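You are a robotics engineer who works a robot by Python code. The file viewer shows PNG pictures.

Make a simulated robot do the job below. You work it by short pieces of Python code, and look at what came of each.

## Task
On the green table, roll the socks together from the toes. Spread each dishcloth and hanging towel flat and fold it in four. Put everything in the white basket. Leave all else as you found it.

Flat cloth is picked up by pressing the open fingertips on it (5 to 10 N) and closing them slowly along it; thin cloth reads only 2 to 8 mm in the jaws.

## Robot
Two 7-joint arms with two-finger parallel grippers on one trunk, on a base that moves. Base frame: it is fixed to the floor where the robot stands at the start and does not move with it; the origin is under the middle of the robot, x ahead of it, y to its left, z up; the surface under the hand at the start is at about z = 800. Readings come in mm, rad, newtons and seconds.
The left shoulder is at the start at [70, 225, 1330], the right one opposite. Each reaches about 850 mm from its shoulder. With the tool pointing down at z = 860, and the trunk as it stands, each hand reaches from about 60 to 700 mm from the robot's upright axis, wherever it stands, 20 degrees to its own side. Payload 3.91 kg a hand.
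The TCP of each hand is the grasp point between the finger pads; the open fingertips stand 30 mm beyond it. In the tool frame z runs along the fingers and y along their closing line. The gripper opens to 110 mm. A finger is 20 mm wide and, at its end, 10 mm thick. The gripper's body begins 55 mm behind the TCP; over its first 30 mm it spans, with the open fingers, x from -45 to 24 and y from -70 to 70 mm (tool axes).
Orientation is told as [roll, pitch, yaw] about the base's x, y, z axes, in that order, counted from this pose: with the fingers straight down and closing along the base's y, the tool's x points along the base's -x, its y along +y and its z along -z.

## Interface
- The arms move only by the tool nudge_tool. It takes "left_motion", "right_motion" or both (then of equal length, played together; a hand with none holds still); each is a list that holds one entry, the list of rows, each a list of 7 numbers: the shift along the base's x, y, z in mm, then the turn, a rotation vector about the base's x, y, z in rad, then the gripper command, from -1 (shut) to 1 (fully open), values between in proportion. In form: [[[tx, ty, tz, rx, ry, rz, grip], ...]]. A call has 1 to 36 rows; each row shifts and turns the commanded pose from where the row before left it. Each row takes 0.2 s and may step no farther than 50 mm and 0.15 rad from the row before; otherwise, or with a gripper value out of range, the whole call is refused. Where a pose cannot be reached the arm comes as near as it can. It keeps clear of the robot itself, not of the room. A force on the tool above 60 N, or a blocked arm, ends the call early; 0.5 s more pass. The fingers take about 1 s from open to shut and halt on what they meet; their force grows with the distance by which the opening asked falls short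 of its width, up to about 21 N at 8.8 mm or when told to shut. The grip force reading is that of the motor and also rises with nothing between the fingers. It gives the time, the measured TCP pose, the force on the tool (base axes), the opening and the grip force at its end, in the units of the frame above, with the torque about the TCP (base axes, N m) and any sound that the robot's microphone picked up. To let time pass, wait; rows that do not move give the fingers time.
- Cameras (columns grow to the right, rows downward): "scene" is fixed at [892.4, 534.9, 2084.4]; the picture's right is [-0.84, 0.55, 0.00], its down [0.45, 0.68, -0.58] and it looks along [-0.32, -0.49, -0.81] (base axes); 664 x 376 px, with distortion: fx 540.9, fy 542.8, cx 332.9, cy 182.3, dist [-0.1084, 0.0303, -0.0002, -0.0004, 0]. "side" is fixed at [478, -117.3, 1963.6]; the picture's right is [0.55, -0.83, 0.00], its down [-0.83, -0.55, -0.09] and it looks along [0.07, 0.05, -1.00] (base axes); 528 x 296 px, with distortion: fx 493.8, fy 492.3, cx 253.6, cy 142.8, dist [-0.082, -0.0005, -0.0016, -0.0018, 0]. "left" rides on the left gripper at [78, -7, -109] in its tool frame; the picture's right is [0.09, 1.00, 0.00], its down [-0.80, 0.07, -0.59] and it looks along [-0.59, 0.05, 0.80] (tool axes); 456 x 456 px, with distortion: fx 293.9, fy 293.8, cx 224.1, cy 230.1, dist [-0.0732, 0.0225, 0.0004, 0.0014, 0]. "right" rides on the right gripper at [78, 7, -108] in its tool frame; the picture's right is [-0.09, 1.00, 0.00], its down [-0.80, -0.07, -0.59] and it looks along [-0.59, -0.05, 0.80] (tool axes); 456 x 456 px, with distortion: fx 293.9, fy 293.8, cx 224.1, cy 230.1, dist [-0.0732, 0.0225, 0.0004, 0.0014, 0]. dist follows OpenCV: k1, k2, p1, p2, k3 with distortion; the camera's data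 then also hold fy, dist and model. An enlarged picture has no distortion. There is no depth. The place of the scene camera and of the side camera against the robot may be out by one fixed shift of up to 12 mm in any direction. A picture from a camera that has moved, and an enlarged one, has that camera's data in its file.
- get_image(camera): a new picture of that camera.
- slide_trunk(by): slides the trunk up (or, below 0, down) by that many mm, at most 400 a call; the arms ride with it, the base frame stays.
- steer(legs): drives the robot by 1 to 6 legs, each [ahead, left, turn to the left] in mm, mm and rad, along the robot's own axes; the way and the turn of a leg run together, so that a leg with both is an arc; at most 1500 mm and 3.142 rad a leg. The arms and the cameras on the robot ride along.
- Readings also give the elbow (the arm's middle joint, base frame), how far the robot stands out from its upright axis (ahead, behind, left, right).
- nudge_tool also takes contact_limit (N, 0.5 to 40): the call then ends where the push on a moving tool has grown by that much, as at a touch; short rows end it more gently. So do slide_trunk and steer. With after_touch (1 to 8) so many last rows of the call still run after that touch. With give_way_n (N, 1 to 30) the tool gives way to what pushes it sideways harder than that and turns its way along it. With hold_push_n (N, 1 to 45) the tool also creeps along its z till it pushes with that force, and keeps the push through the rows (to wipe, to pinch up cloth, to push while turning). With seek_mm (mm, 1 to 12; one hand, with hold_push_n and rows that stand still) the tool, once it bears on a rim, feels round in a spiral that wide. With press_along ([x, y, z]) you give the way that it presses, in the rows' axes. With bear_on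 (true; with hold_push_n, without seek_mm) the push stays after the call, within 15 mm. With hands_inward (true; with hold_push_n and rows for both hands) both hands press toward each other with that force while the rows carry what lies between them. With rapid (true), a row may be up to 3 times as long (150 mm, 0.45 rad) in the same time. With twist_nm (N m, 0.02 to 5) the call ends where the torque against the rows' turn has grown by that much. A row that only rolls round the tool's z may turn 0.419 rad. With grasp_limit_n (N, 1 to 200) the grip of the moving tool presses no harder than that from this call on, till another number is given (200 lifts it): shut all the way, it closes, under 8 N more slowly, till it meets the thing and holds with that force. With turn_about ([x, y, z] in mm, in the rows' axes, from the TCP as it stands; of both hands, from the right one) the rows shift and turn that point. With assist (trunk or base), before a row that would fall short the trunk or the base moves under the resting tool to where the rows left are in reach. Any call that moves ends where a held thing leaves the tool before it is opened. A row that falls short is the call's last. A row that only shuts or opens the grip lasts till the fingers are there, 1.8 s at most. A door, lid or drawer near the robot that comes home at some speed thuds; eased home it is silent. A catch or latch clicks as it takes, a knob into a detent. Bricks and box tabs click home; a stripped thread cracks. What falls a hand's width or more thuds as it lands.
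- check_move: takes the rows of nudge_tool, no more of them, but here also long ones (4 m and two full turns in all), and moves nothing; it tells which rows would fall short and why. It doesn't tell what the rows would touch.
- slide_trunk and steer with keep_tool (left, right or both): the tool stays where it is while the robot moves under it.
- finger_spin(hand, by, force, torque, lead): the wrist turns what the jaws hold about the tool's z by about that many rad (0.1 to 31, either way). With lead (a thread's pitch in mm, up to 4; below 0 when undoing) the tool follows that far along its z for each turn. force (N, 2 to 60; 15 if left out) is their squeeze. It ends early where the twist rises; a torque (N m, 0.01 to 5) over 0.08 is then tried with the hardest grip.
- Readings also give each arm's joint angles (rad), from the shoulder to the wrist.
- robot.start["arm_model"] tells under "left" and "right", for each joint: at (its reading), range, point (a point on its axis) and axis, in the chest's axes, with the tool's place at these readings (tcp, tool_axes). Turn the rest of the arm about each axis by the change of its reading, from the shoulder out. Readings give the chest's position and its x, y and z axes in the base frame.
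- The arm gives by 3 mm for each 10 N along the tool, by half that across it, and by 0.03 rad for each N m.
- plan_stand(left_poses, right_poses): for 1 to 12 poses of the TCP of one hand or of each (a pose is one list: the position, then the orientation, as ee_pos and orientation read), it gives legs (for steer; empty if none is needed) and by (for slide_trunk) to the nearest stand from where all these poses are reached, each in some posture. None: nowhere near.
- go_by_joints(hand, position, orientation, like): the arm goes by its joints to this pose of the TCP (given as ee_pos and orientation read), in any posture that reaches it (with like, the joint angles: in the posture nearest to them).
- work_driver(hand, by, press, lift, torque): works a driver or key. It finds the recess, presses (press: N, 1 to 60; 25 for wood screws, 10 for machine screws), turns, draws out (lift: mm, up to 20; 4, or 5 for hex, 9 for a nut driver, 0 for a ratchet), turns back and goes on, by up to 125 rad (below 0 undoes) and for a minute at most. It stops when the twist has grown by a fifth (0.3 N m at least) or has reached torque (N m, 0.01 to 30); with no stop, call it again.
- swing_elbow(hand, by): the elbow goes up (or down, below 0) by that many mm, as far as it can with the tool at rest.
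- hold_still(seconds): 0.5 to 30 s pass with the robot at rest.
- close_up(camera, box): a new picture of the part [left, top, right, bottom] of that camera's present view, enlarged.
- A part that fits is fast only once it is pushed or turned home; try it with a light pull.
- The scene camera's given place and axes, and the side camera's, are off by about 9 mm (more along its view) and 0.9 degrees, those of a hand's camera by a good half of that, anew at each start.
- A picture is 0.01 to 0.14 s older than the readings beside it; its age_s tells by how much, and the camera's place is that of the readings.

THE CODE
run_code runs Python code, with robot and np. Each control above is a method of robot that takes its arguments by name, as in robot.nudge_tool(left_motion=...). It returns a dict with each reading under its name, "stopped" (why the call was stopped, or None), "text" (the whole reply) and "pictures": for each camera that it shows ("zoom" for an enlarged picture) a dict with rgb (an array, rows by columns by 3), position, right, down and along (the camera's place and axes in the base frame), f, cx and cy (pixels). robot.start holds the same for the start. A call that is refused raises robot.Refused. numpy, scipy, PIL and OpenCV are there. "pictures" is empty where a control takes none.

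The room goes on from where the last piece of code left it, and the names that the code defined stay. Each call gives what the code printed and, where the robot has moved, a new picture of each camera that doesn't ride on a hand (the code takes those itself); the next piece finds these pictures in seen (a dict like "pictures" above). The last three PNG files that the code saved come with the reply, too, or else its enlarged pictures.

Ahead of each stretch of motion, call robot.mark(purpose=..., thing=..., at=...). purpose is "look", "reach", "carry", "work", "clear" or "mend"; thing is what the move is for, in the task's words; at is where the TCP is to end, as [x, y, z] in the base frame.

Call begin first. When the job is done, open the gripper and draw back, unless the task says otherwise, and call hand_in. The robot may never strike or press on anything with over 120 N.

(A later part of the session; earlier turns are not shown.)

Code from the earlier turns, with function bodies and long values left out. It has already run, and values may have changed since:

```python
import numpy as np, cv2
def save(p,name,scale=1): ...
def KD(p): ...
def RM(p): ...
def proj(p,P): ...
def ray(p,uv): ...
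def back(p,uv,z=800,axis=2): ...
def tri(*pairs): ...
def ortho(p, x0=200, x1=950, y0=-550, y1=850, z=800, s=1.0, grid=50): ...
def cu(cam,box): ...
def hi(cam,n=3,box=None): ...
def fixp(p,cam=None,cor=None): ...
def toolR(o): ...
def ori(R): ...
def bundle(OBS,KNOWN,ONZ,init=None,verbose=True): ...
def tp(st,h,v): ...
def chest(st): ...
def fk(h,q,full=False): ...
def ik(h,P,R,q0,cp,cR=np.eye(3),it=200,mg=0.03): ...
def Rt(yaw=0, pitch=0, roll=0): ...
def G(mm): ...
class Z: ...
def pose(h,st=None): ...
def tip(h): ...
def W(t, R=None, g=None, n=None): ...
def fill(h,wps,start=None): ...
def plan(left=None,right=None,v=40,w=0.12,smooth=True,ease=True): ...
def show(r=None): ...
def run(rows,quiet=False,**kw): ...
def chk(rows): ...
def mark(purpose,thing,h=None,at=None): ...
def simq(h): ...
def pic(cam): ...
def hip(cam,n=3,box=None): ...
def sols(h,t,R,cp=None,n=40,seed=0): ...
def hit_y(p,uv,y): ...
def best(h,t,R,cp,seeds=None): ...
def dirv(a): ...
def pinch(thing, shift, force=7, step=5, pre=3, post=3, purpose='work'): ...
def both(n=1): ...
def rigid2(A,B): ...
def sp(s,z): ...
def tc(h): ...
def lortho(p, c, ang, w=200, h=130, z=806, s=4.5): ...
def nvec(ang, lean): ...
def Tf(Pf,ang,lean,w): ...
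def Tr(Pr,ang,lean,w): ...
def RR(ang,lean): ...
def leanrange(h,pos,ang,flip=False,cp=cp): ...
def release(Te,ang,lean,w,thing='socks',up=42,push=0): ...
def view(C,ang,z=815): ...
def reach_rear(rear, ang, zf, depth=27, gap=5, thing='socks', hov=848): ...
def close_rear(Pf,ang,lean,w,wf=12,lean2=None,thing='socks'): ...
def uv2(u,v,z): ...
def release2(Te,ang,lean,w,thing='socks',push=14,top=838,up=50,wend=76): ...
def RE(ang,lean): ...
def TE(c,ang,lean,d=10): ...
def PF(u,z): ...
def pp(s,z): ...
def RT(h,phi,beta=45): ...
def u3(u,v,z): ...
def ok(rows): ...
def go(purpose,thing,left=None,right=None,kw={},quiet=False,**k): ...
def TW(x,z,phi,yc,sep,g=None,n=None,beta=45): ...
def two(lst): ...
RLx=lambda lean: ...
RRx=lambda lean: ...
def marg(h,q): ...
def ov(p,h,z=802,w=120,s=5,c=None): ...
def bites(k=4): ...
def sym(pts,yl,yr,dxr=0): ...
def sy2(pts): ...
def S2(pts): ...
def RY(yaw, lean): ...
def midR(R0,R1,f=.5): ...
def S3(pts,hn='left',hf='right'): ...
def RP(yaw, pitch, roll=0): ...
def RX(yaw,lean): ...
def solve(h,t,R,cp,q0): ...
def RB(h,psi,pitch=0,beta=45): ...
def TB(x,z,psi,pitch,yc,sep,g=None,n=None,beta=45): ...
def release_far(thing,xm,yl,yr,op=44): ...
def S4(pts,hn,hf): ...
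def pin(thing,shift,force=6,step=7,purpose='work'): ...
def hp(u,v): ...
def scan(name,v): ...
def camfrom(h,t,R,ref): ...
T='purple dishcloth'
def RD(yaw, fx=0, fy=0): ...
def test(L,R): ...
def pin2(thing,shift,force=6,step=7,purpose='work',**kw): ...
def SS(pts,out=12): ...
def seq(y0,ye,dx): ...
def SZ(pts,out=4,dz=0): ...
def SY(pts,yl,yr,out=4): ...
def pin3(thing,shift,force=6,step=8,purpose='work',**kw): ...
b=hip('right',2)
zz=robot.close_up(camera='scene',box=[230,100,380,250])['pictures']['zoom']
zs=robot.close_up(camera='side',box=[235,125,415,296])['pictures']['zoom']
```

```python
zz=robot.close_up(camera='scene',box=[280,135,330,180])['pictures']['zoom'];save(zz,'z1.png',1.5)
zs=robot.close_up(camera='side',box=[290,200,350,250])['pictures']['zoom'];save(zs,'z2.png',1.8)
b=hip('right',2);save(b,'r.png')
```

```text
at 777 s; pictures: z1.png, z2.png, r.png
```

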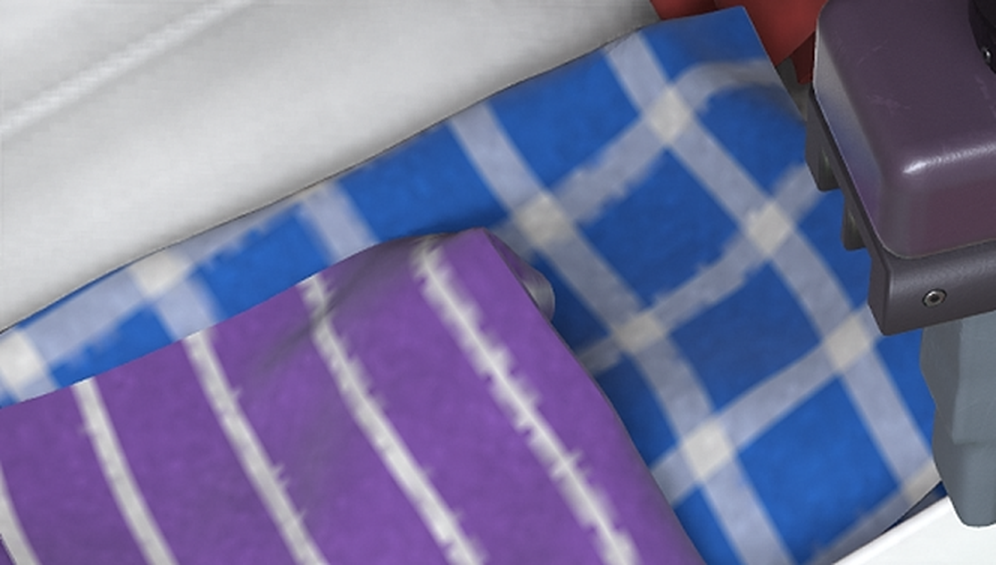

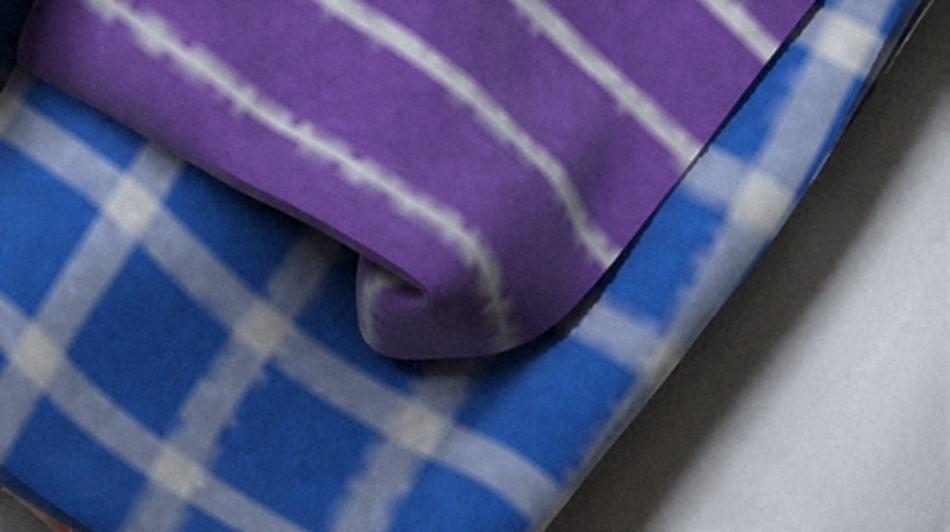

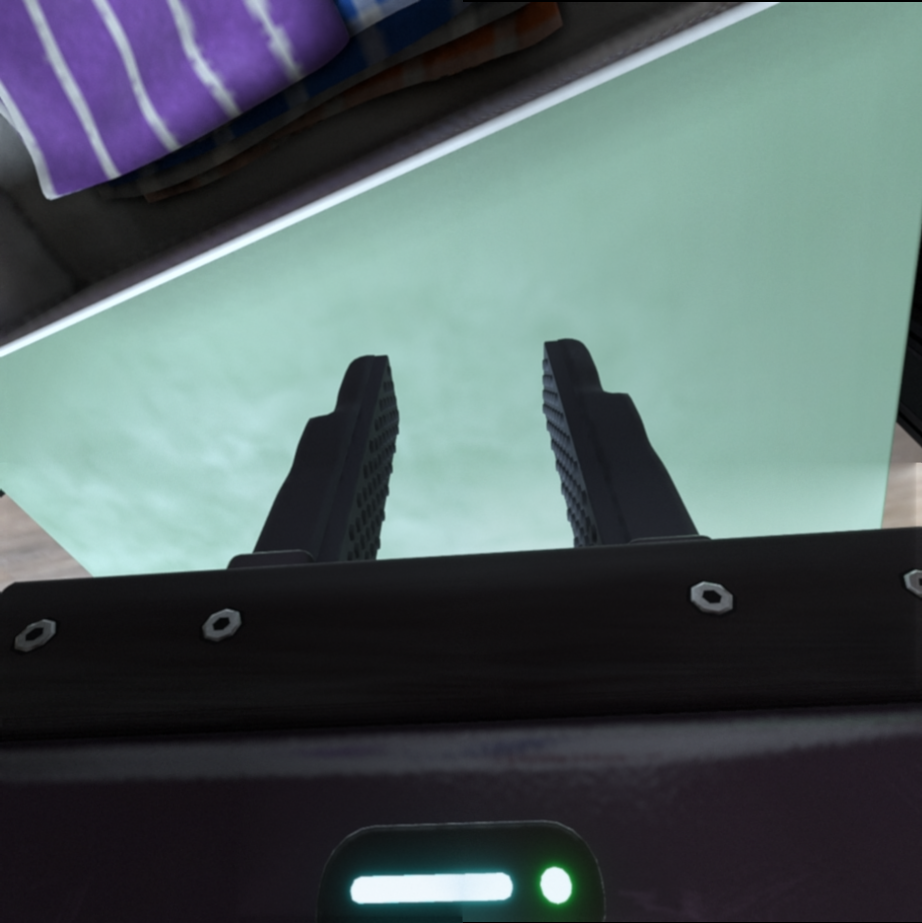

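```python
def calz(cam,z):
    raw=robot.get_image(camera=cam)['pictures'][cam];c=pic(cam)
    A=np.c_[raw['right'],raw['down'],raw['along']];B=np.c_[c['right'],c['down'],c['along']];M=B@np.linalg.inv(A)
    o=dict(z);o['position']=np.array(c['position'])
    for k in ('right','down','along'): o[k]=M@np.array(z[k])
    return o
Zc=calz('scene',zz);Zs=calz('side',zs)
for n,u1,u2 in (('curl apex on spine',(487,230),(428,295)),('stripe at top',(422,252),(478,255)),('flap bulge',(552,300),(360,300)),('spine at blue stripe',(700,560),(170,160)),('blue cross a',(545,222),(420,430)),('blue cross b',(642,332),(260,330)),('blue cross c',(708,452),(130,208)),('blue cross d',(768,228),(180,478))):
    print(n,tri((Zc,np.array(u1)/1.5),(Zs,np.array(u2)/1.8)))
save(np.hstack([ortho(Zs,410,530,-360,-240,848,6,10),ortho(Zc,410,530,-360,-240,848,6,10)]),'o.png')
```

```text
curl apex on spine (array([ 468.6, -289.3,  872.3]), [0.7, 0.7])
stripe at top (array([ 481.8, -294.5,  868.4]), [0.1, 0.1])
flap bulge (array([ 459. , -281.3,  848.2]), [1.4, 1.4])
spine at blue stripe (array([ 457.3, -233.8,  801.7]), [5.6, 5.6])
blue cross a (array([ 443. , -309.5,  834.7]), [0.8, 0.8])
blue cross b (array([ 442.4, -268.9,  837.2]), [0.4, 0.4])
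blue cross c (array([ 449. , -231.2,  839.7]), [0.2, 0.2])
blue cross d (array([ 407.3, -270.2,  848.3]), [0.4, 0.4])
at 777 s; pictures: o.png
```

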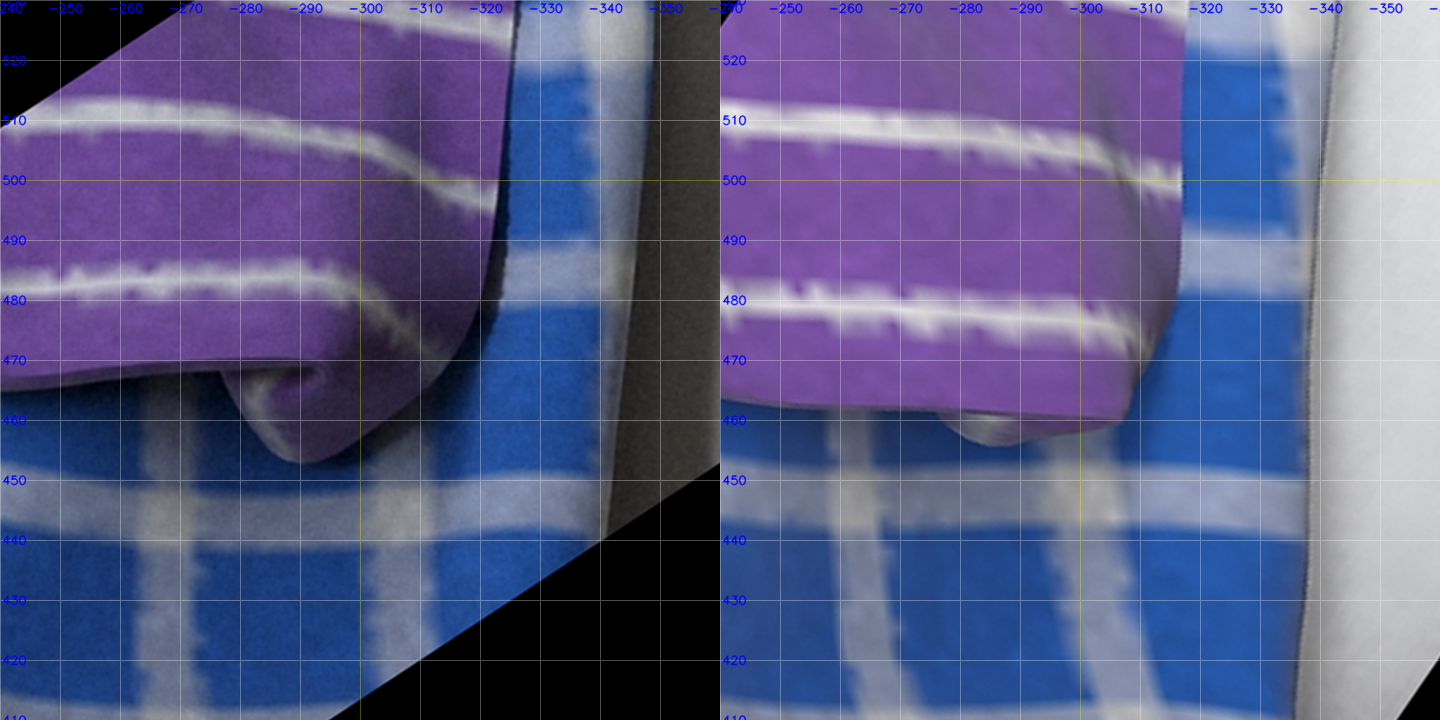

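```python
r=go('mend',T,right=[W((432,-215,945),RP(86,24),30),W((442,-258,895),RP(90,37),30),W((466,-262,867),RP(90,40),30,n=2),W((484,-262,857),RP(90,40),30,n=3)],v=38)
zz=robot.close_up(camera='scene',box=[265,125,345,195])['pictures']['zoom'];save(zz,'z1.png',1.5)
b=hip('right',2);save(b,'r.png')
```

```text
12 rows: every row is in reach
t 780.1 stopped: None
  L tip [490.4 558.3 930. ] rpy [  0.1   0.  -89.9] F [1.5, -0.5, 0.3] open 39.7 gf 0.0 q [ 1.83  1.01 -2.04  2.11 -1.29 -0.01  1.07] el [339.0, 791.0, 1304.0]
  R tip [ 483.3 -262.6  856.7] rpy [-39.7   0.   90. ] F [0.1, 0.0, 0.5] open 30.2 gf 0.1 q [ 1.46  1.92 -2.15  1.71 -0.21  0.11 -0.22] el [81.0, -191.0, 1266.0]
   right joints allow a turn about the tool's z of: [3.84, -2.967]
at 780 s; pictures: scene, side, z1.png, r.png
```

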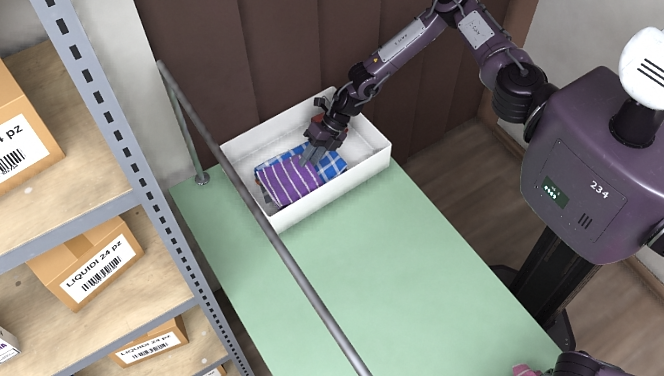

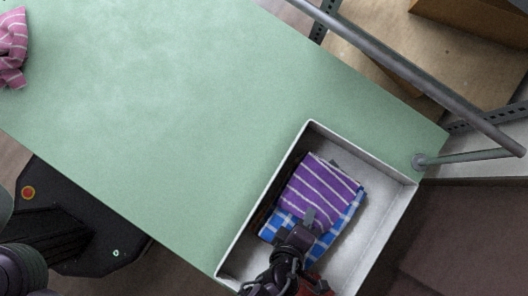

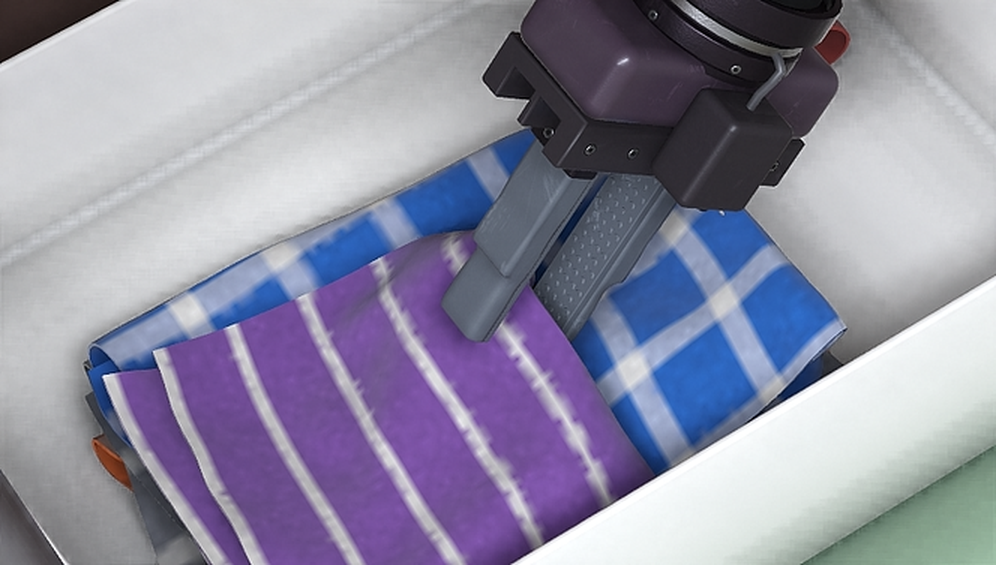

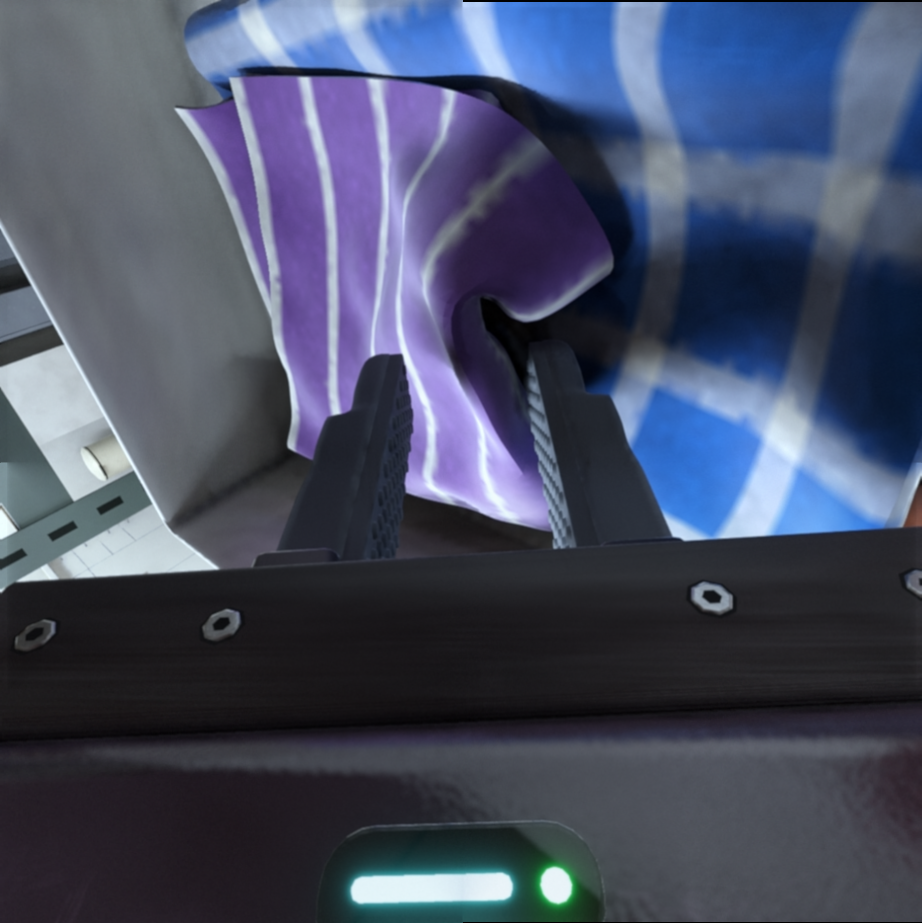

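```python
r=go('mend',T,right=[W((484,-262,857),RP(90,40),0,n=4),W((488,-268,872),RP(90,39,-8),0,n=2),W((494,-276,893),RP(90,36,-20),0,n=3)],smooth=False)
zz=robot.close_up(camera='scene',box=[250,115,345,205])['pictures']['zoom'];save(zz,'z1.png',1.5)
b=hip('right',2);save(b,'r.png')
```

```text
10 rows: every row is in reach
t 782.9 stopped: None
  L tip [490.4 558.3 930. ] rpy [  0.1   0.  -89.9] F [1.5, -0.5, 0.8] open 39.7 gf 0.0 q [ 1.83  1.01 -2.03  2.12 -1.29 -0.01  1.07] el [339.0, 791.0, 1304.0]
  R tip [ 494.4 -276.   892.6] rpy [-36.5  19.9  89.9] F [2.1, 0.4, 0.7] open 3.8 gf 2.7 q [ 1.44  1.95 -2.02  1.89 -0.29 -0.3  -0.38] el [73.0, -189.0, 1271.0]
   right joints allow a turn about the tool's z of: [4.014, -2.793]
at 783 s; pictures: scene, side, z1.png, r.png
```

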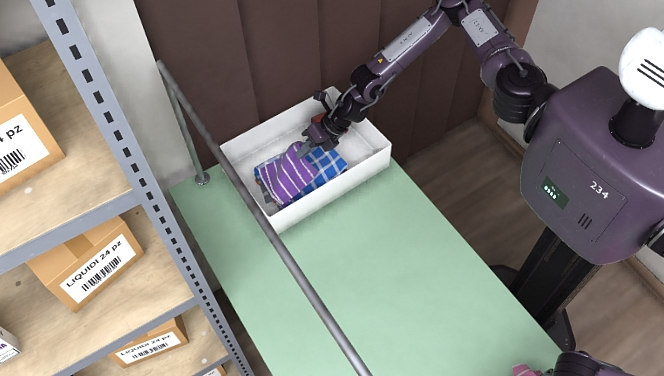

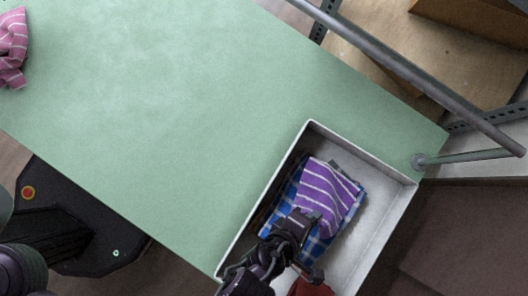

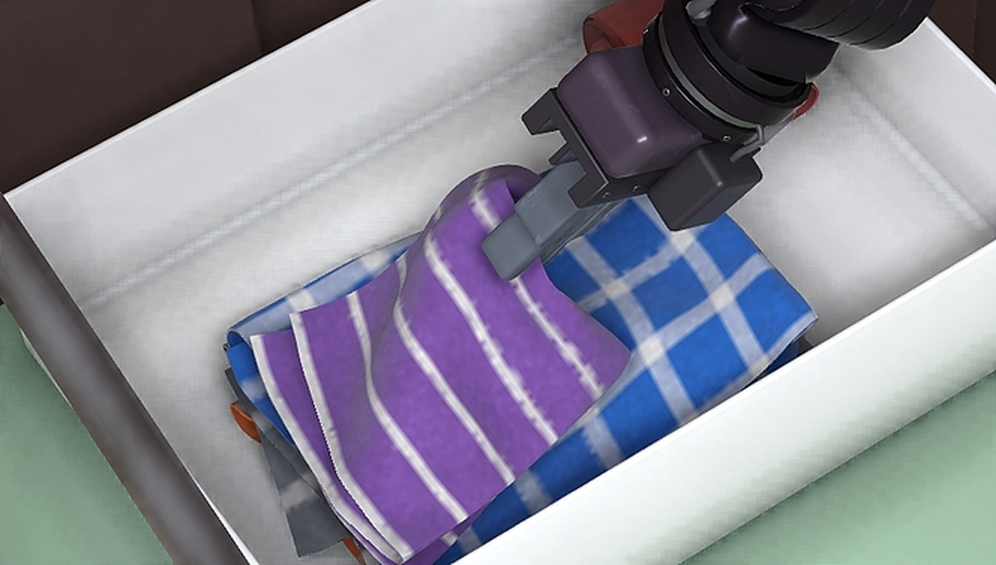

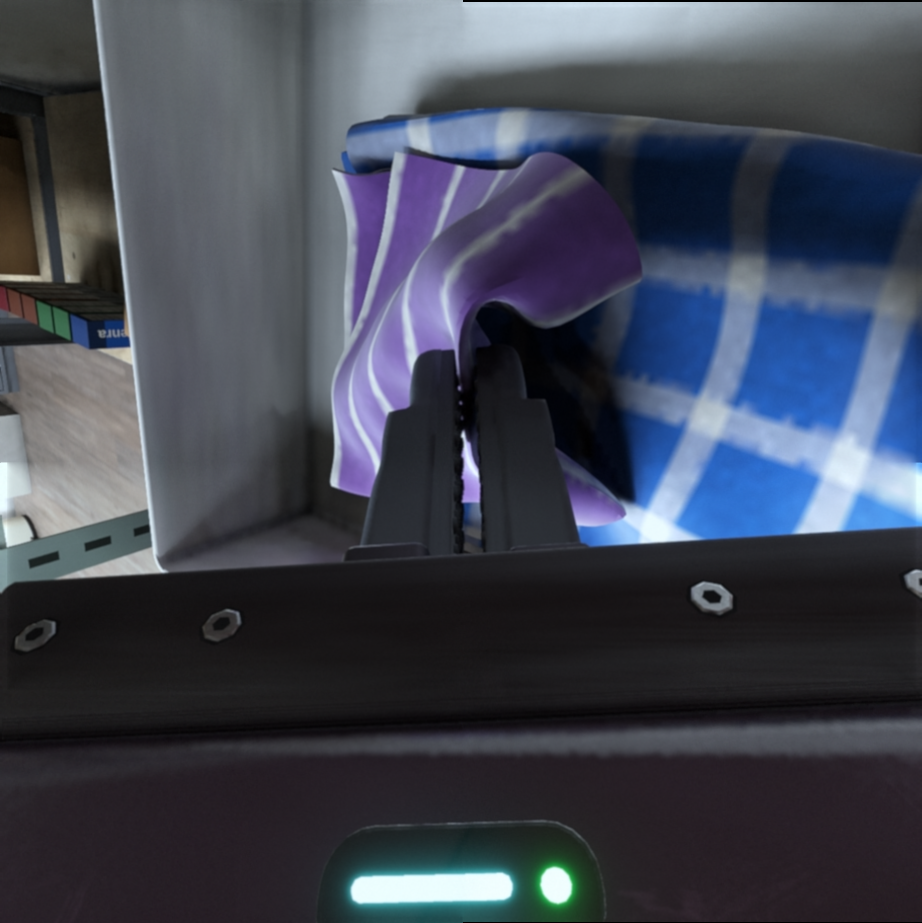

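```python
zs=robot.close_up(camera='side',box=[290,195,360,260])['pictures']['zoom'];save(zs,'z2.png',1.8);Zs=calz('side',zs)
d=np.ravel(ray(b,(640,275)));o=np.array(b['position'])
for z_ in (836,845,855,865):
    P=o+d*(z_-o[2])/d[2];print(P.round(),np.ravel(proj(Zs,P))*1.8)
```

```text
[ 475. -306.  836.] [441.81872172 269.43323279]
[ 472. -306.  845.] [440.04567852 281.97262333]
[ 468. -306.  855.] [438.04069809 296.15233005]
[ 465. -306.  865.] [435.99794213 310.59919444]
at 783 s; pictures: z2.png
```

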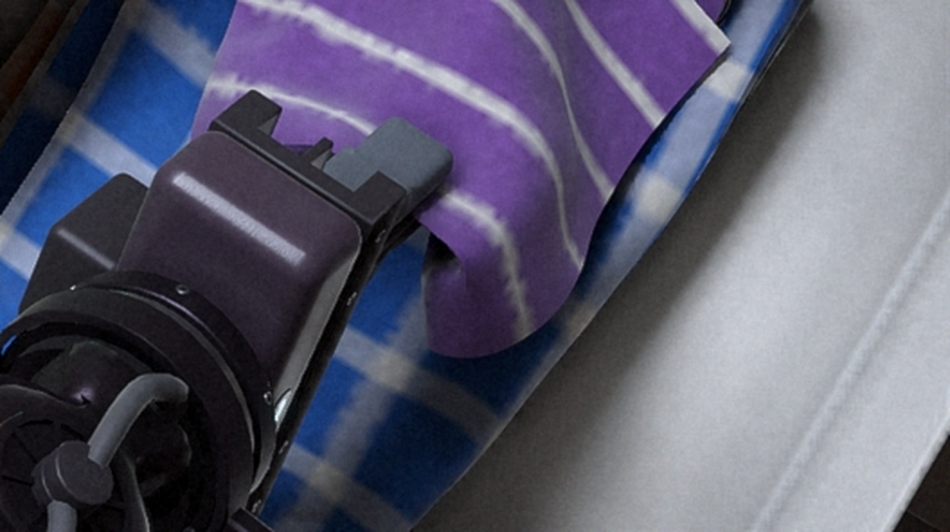

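```python
r=go('mend',T,right=[W((490,-296,884),RP(90,40,-10),0,n=2),W((489,-294,864),RP(90,42,0),0,n=2),W((491,-278,855),RP(90,44,0),0,n=2),W((491,-262,851),RP(90,44,-3),0,n=3)])
zs=robot.close_up(camera='side',box=[290,195,360,260])['pictures']['zoom'];save(zs,'z2.png',1.8)
zz=robot.close_up(camera='scene',box=[250,115,345,205])['pictures']['zoom'];save(zz,'z1.png',1.5)
b=hip('right',2);save(b,'r.png')
```

```text
10 rows: every row is in reach
t 785.2 stopped: None
  L tip [490.5 558.4 930. ] rpy [  0.1   0.  -89.9] F [2.1, -0.6, -0.2] open 39.7 gf 0.0 q [ 1.83  1.01 -2.03  2.12 -1.29 -0.01  1.07] el [339.1, 791.0, 1303.0]
  R tip [ 490.7 -262.1  851.6] rpy [-43.7   2.8  90. ] F [1.8, -1.7, 0.0] open 3.8 gf 3.0 q [ 1.48  1.9  -2.24  1.71 -0.07  0.07 -0.25] el [84.0, -192.0, 1261.0]
   right joints allow a turn about the tool's z of: [3.84, -2.967]
at 785 s; pictures: scene, side, z2.png, z1.png, r.png
```

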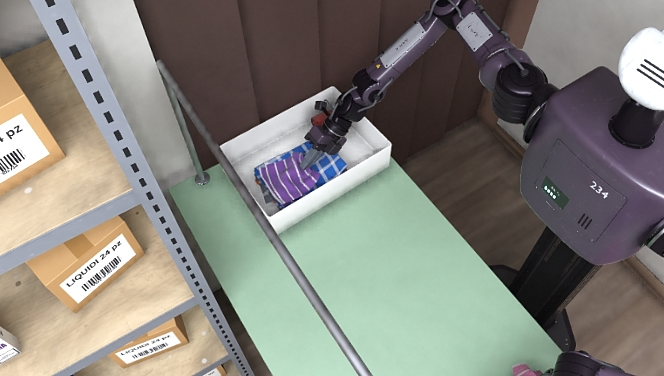

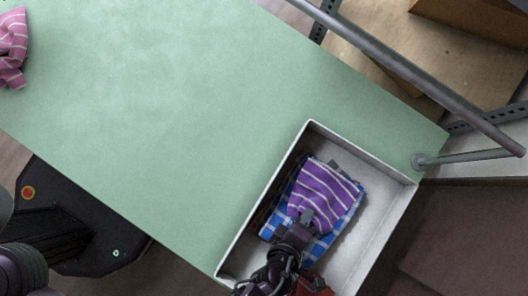

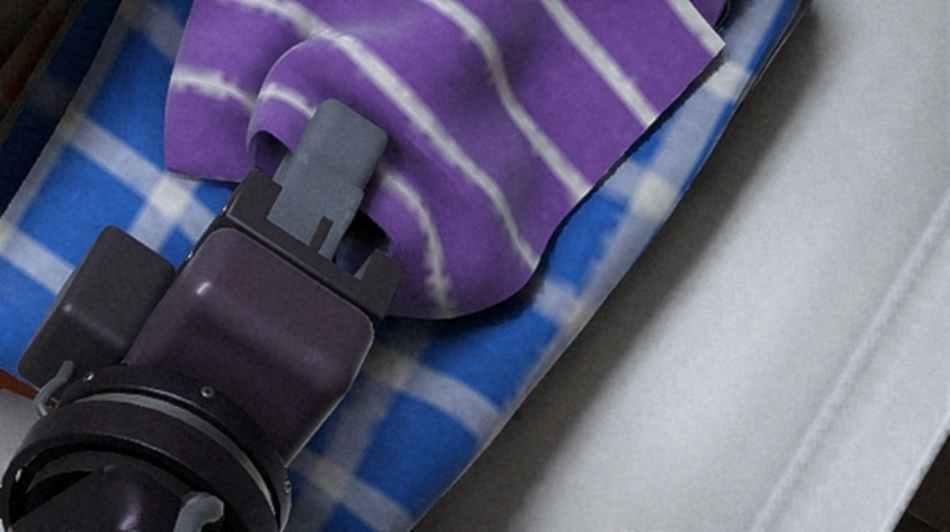

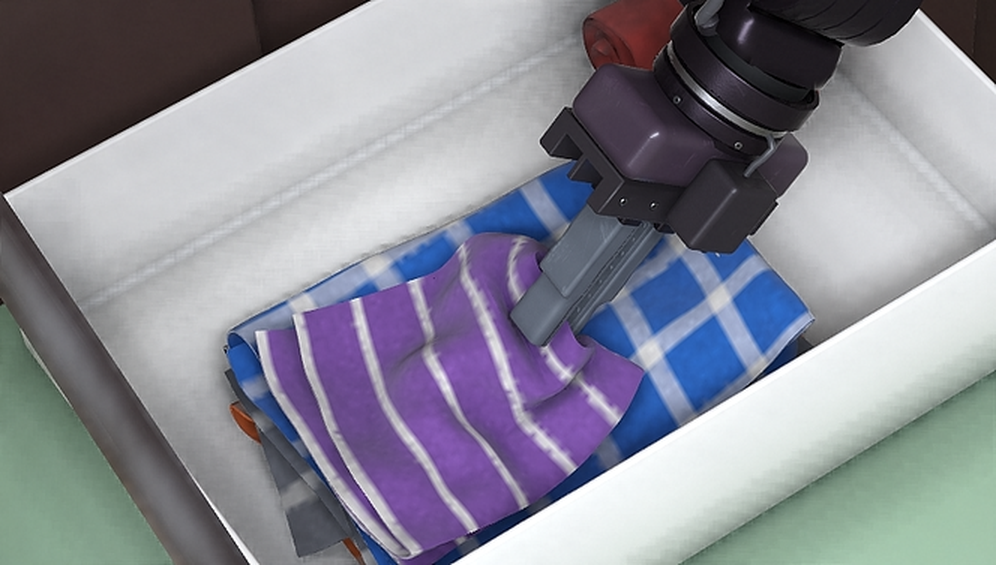

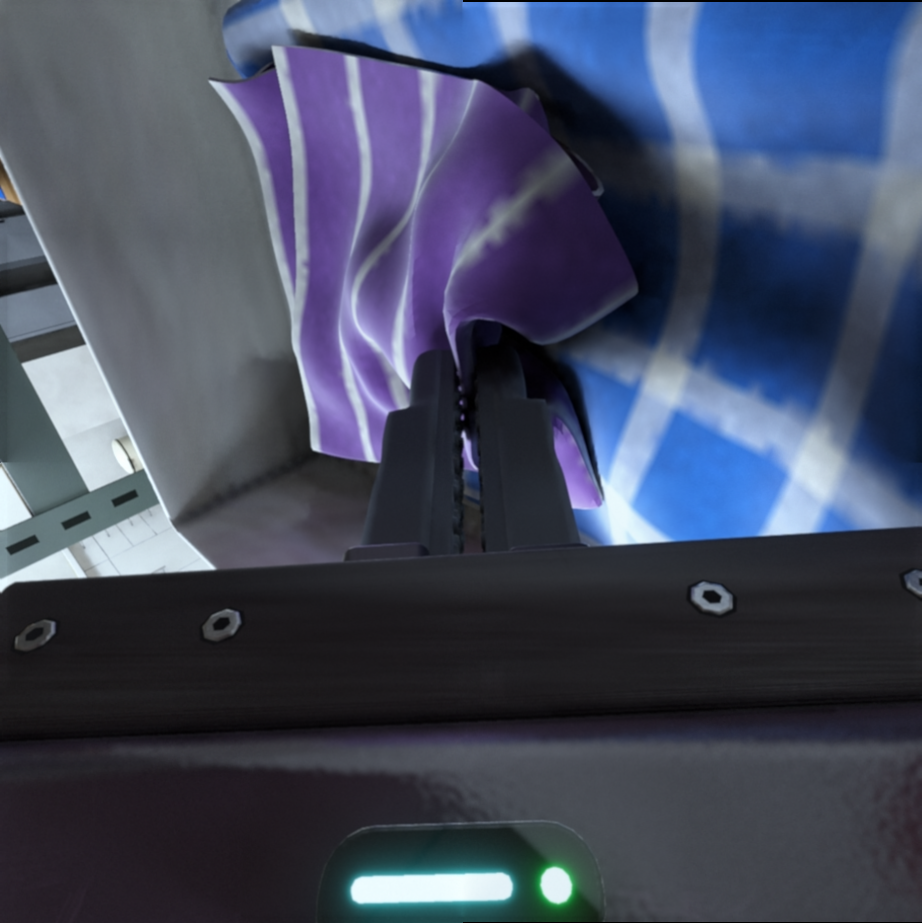

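```python
r=go('mend',T,right=[W((480,-279,856),RP(90,42,0),0,n=4),W((480,-279,858),RP(90,42,0),26,n=3),W((462,-279,880),RP(90,40,0),26,n=2),W((458,-275,915),RP(105,25,0),30,n=3)],smooth=False,quiet=True)
zs=robot.close_up(camera='side',box=[265,140,385,260])['pictures']['zoom'];save(zs,'z2.png',1.8)
zz=robot.close_up(camera='scene',box=[250,125,345,215])['pictures']['zoom'];save(zz,'z1.png',1.5)
b=hip('right',2);save(b,'r.png')
```

```text
14 rows: every row is in reach
at 789 s; pictures: scene, side, z2.png, z1.png, r.png
```

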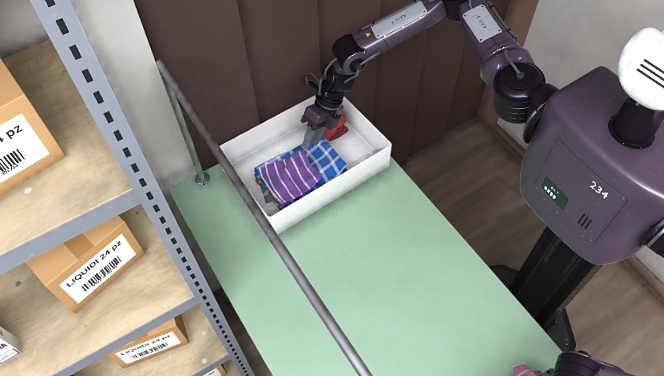

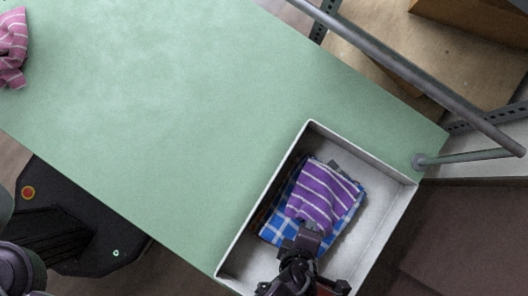

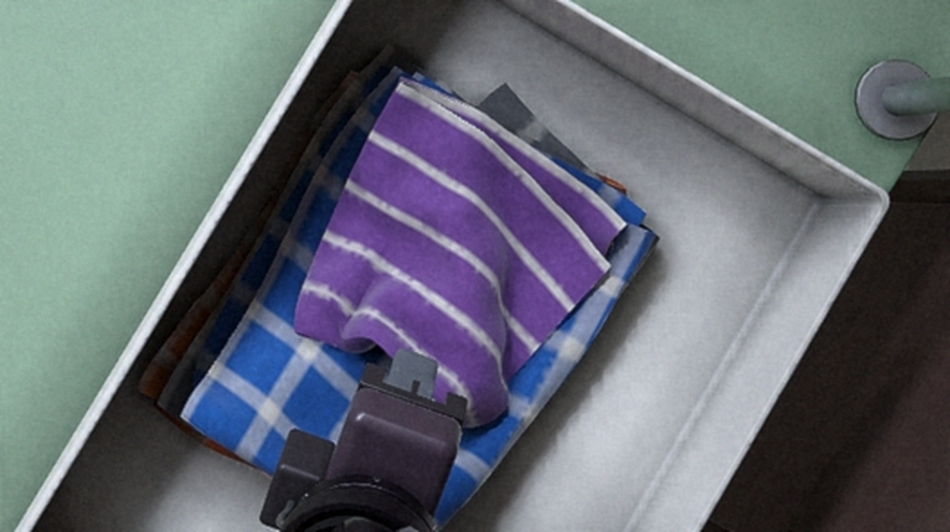

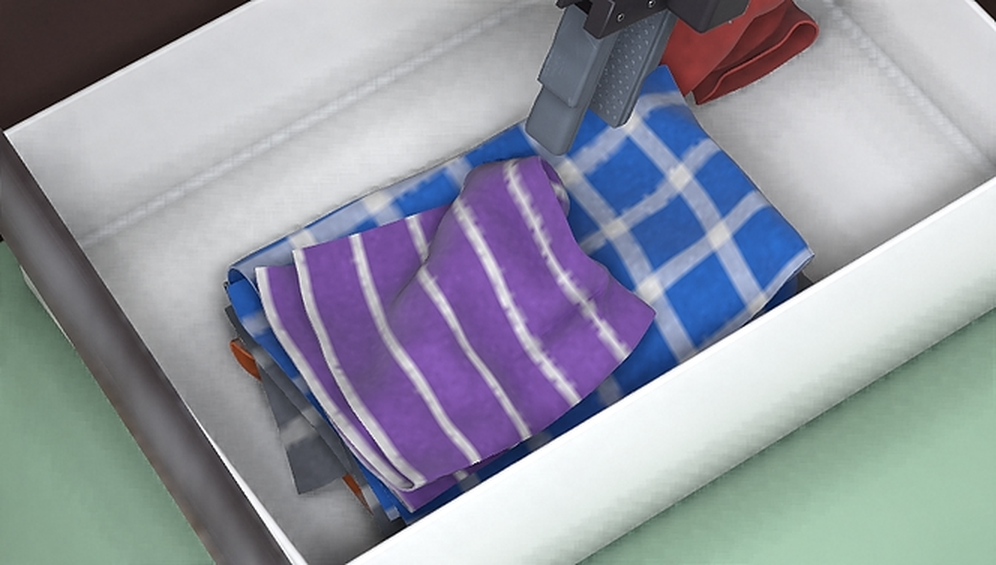

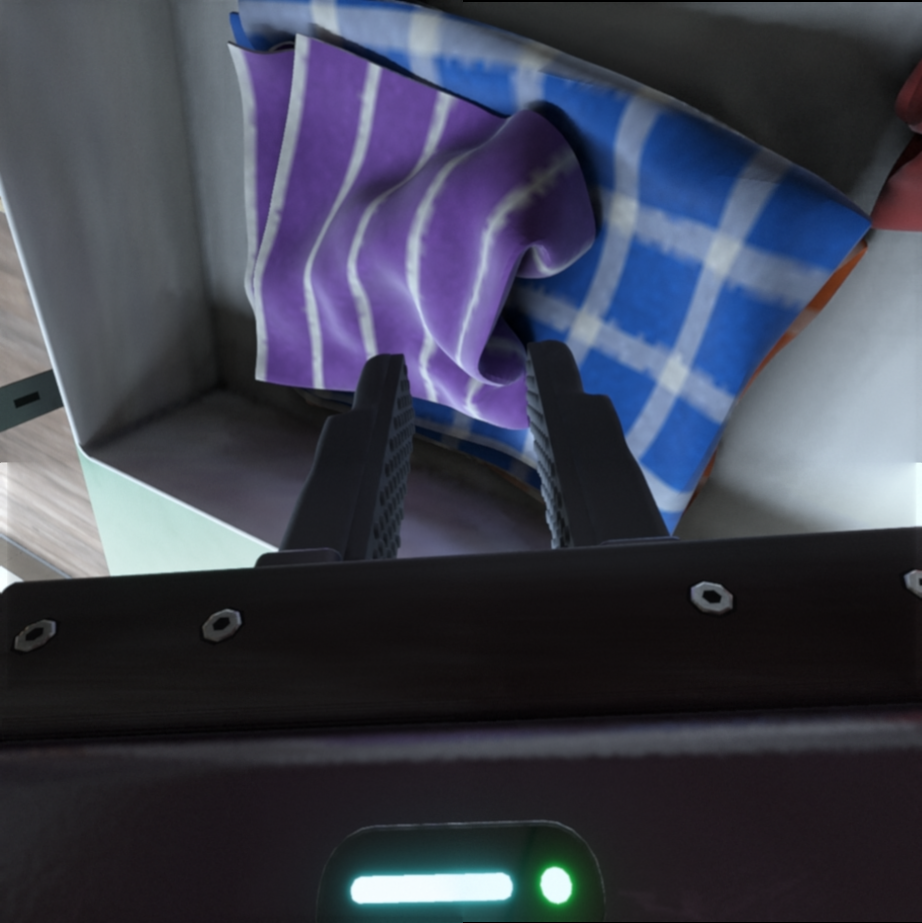

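```python
Zc=calz('scene',zz);Zs=calz('side',zs)
for n,u1,u2 in (('right kink',(530,245),(540,157)),('left kink',(480,372),(582,255)),('left corner',(528,428),(655,312)),('tucked',(550,270),(568,205)),('stripe top',(492,222),(513,170)),('stripe left',(462,350),(560,280))):
    print(n,tri((b,u1),(Zc,np.array(u2)/1.5)))
print('left corner',tri((Zs,np.array((296,333))/1.8),(Zc,np.array((655,312))/1.5)))
for u in ((587,327),(622,215),(720,255),(680,380)):
    print(u,back(b,u,838).round())
zb=robot.close_up(camera='right',box=[205,50,325,225])['pictures']['zoom'];save(zb,'z1.png',2)
save(ortho(b,420,560,-360,-190,840,6,10),'o.png')
```

```text
right kink (array([ 462.2, -299.5,  871.7]), [0.6, 0.6])
left kink (array([ 472.1, -249.8,  861.8]), [0.4, 0.4])
left corner (array([ 453.6, -220.9,  837.5]), [0.3, 0.3])
tucked (array([ 458.6, -287. ,  847.4]), [2.1, 2.1])
stripe top (array([ 475.6, -301.9,  869.8]), [1.2, 1.2])
stripe left (array([ 484. , -250.6,  851.6]), [0.7, 0.7])
left corner (array([ 453.1, -221.8,  836.1]), [0.4, 0.4])
(587, 327) [ 444. -270.  838.]
(622, 215) [ 444. -309.  838.]
(720, 255) [ 411. -305.  838.]
(680, 380) [ 406. -263.  838.]
at 789 s; pictures: z1.png, o.png
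```

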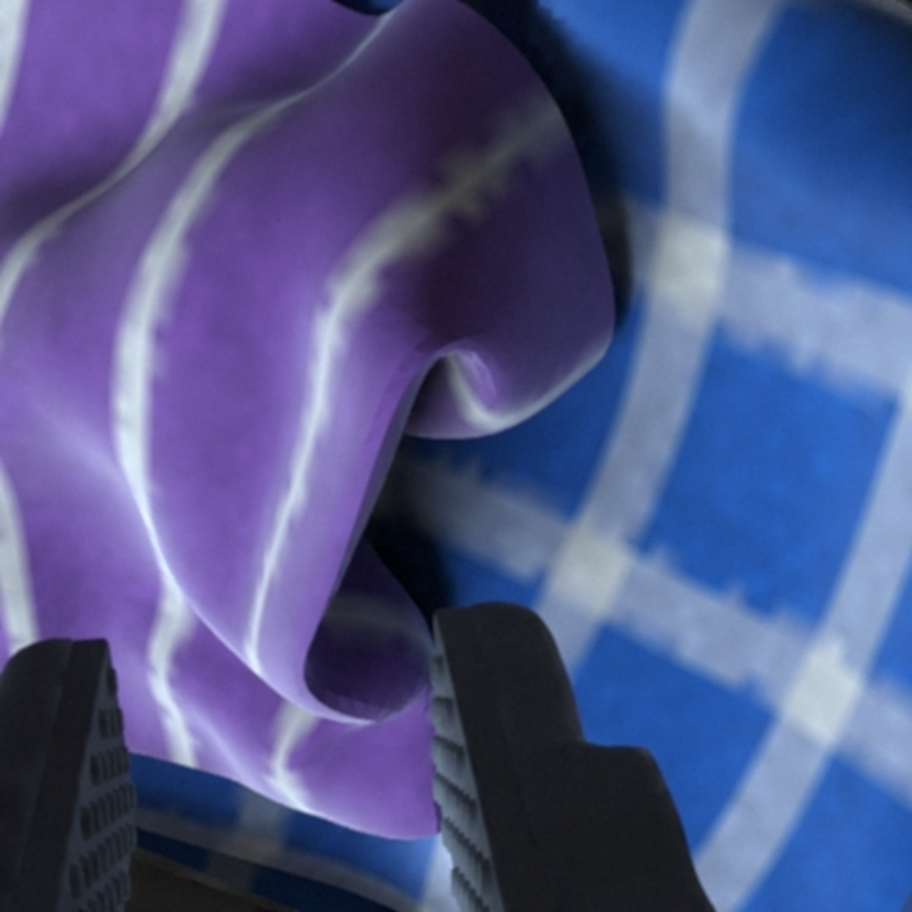

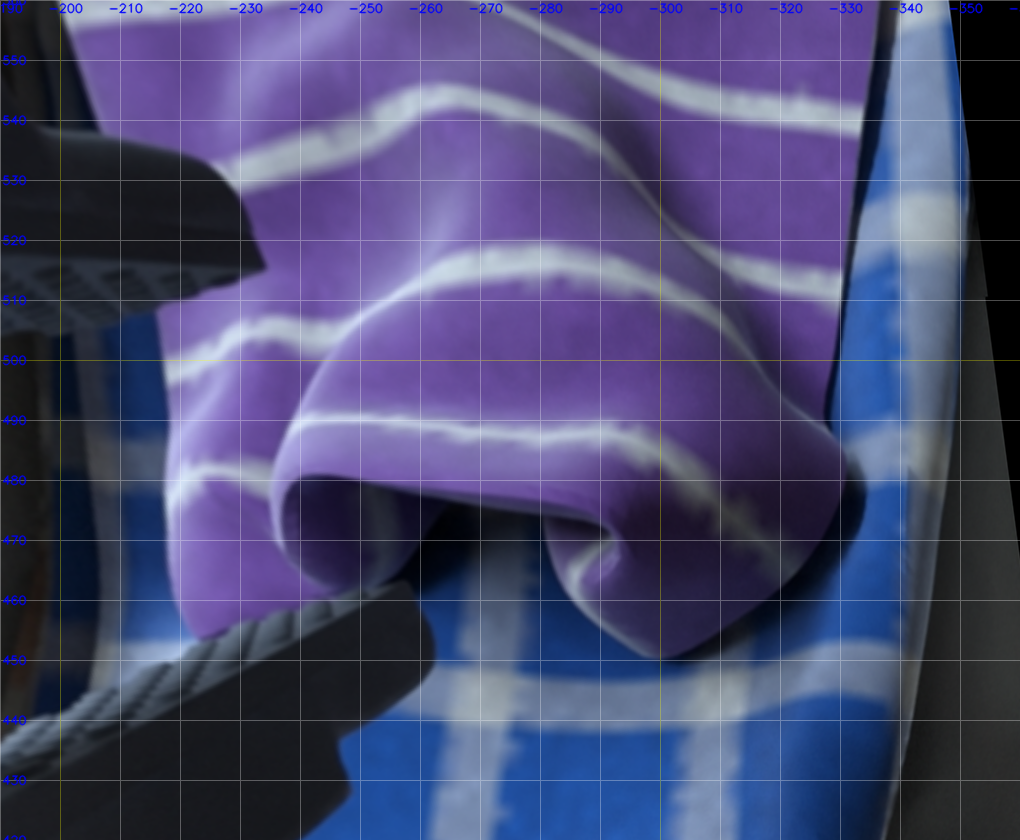

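```python
r=go('mend',T,right=[W((445,-273,895),RP(150,30),0),W((442,-272,866),RP(180,38),0,n=4),W((455,-272,850),RP(180,39),0,n=2),W((474,-272,846),RP(180,39),0,n=3)],w=.14)
zz=robot.close_up(camera='scene',box=[250,125,345,215])['pictures']['zoom'];save(zz,'z1.png',1.5)
b=hip('right',2);save(b,'r.png')
```

```text
16 rows: every row is in reach
t 792.8 stopped: None
  L tip [490.4 558.3 930. ] rpy [  0.1   0.  -89.9] F [0.9, 0.6, 0.0] open 39.7 gf 0.1 q [ 1.83  1.01 -2.03  2.12 -1.29 -0.01  1.07] el [339.0, 791.0, 1304.0]
  R tip [ 474.5 -273.   846. ] rpy [ -0.4  39.  179.8] F [1.4, 0.6, 0.5] open 0.0 gf 16.2 q [ 1.12  1.85 -1.97  1.67 -0.05  0.16 -1.68] el [106.0, -197.0, 1288.0]
   right joints allow a turn about the tool's z of: [5.411, -1.396]
at 793 s; pictures: scene, side, z1.png, r.png
```

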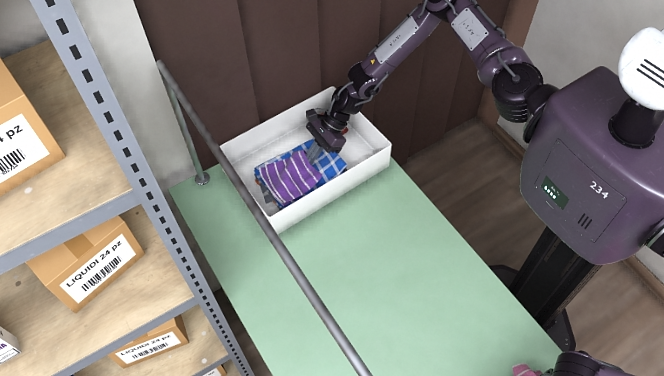

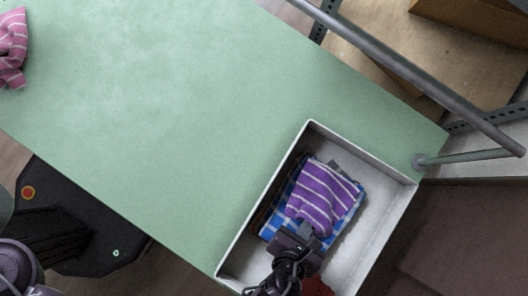

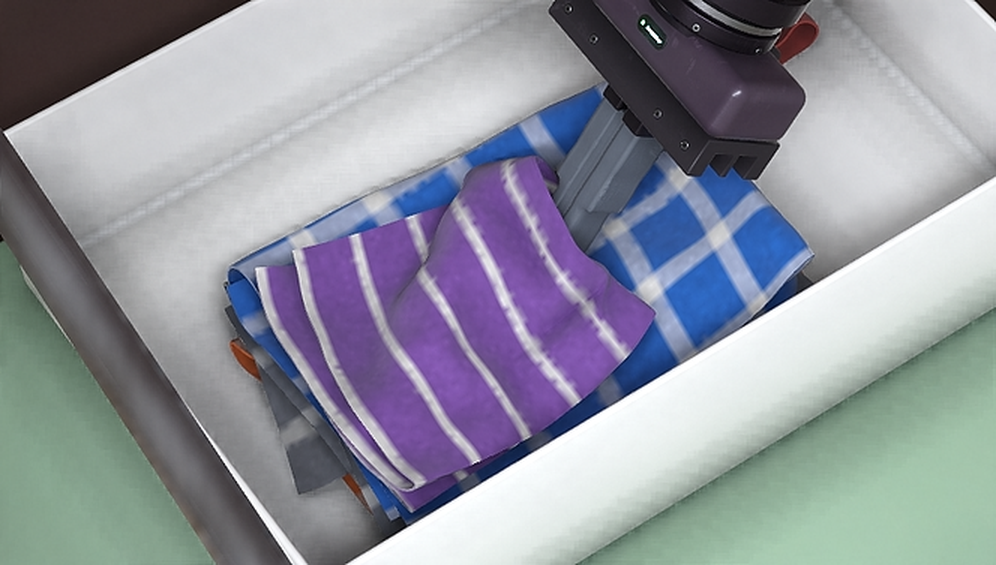

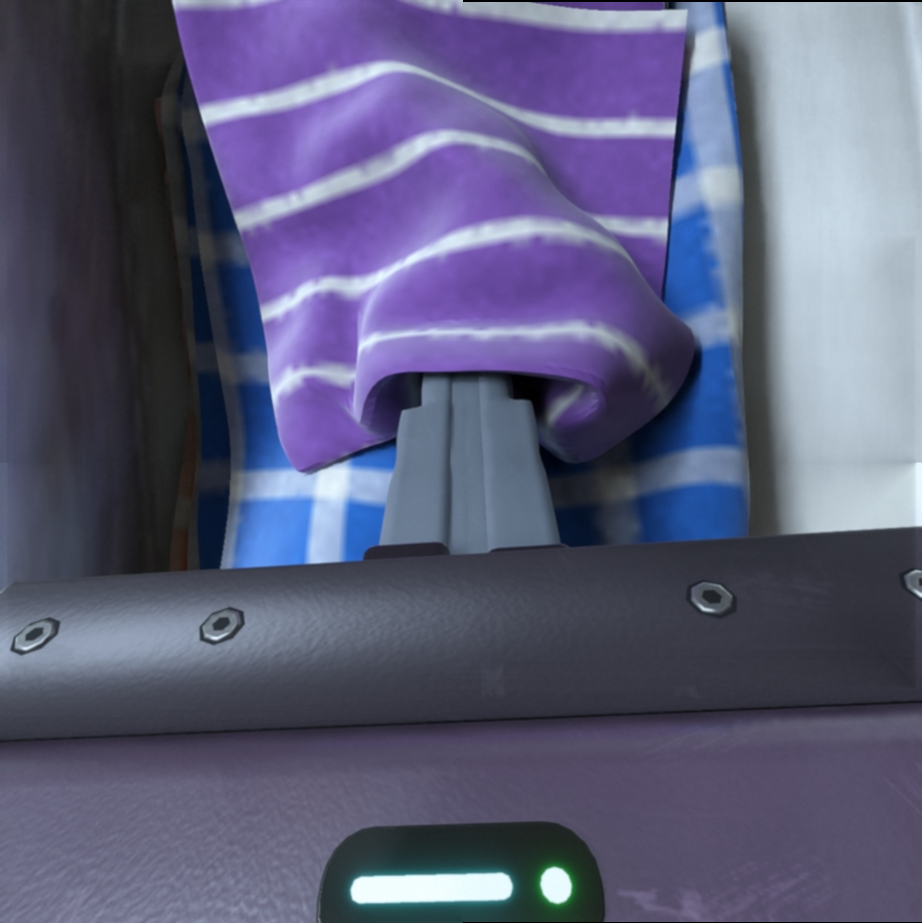

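```python
r=go('mend',T,right=[W((477,-274,845.5),RP(180,39),50,n=5),W((478,-275,845.5),RP(180,39),108,n=6)],smooth=False,ease=False)
zz=robot.close_up(camera='scene',box=[250,125,345,215])['pictures']['zoom'];save(zz,'z1.png',1.5)
b=hip('right',2);save(b,'r.png')
```

```text
11 rows: every row is in reach
t 795.4 stopped: None
  L tip [490.5 558.3 930. ] rpy [  0.1   0.  -89.9] F [0.9, 0.6, 0.0] open 39.7 gf 0.0 q [ 1.83  1.01 -2.03  2.12 -1.29 -0.01  1.07] el [339.0, 791.0, 1304.0]
  R tip [ 478.1 -274.8  845.5] rpy [-1.00e-01  3.89e+01  1.80e+02] F [3.0, 0.0, 0.9] open 108.3 gf 0.0 q [ 1.12  1.84 -1.96  1.66 -0.06  0.16 -1.68] el [109.0, -198.0, 1287.0]
   right joints allow a turn about the tool's z of: [5.411, -1.396]
at 795 s; pictures: scene, side, z1.png, r.png
```

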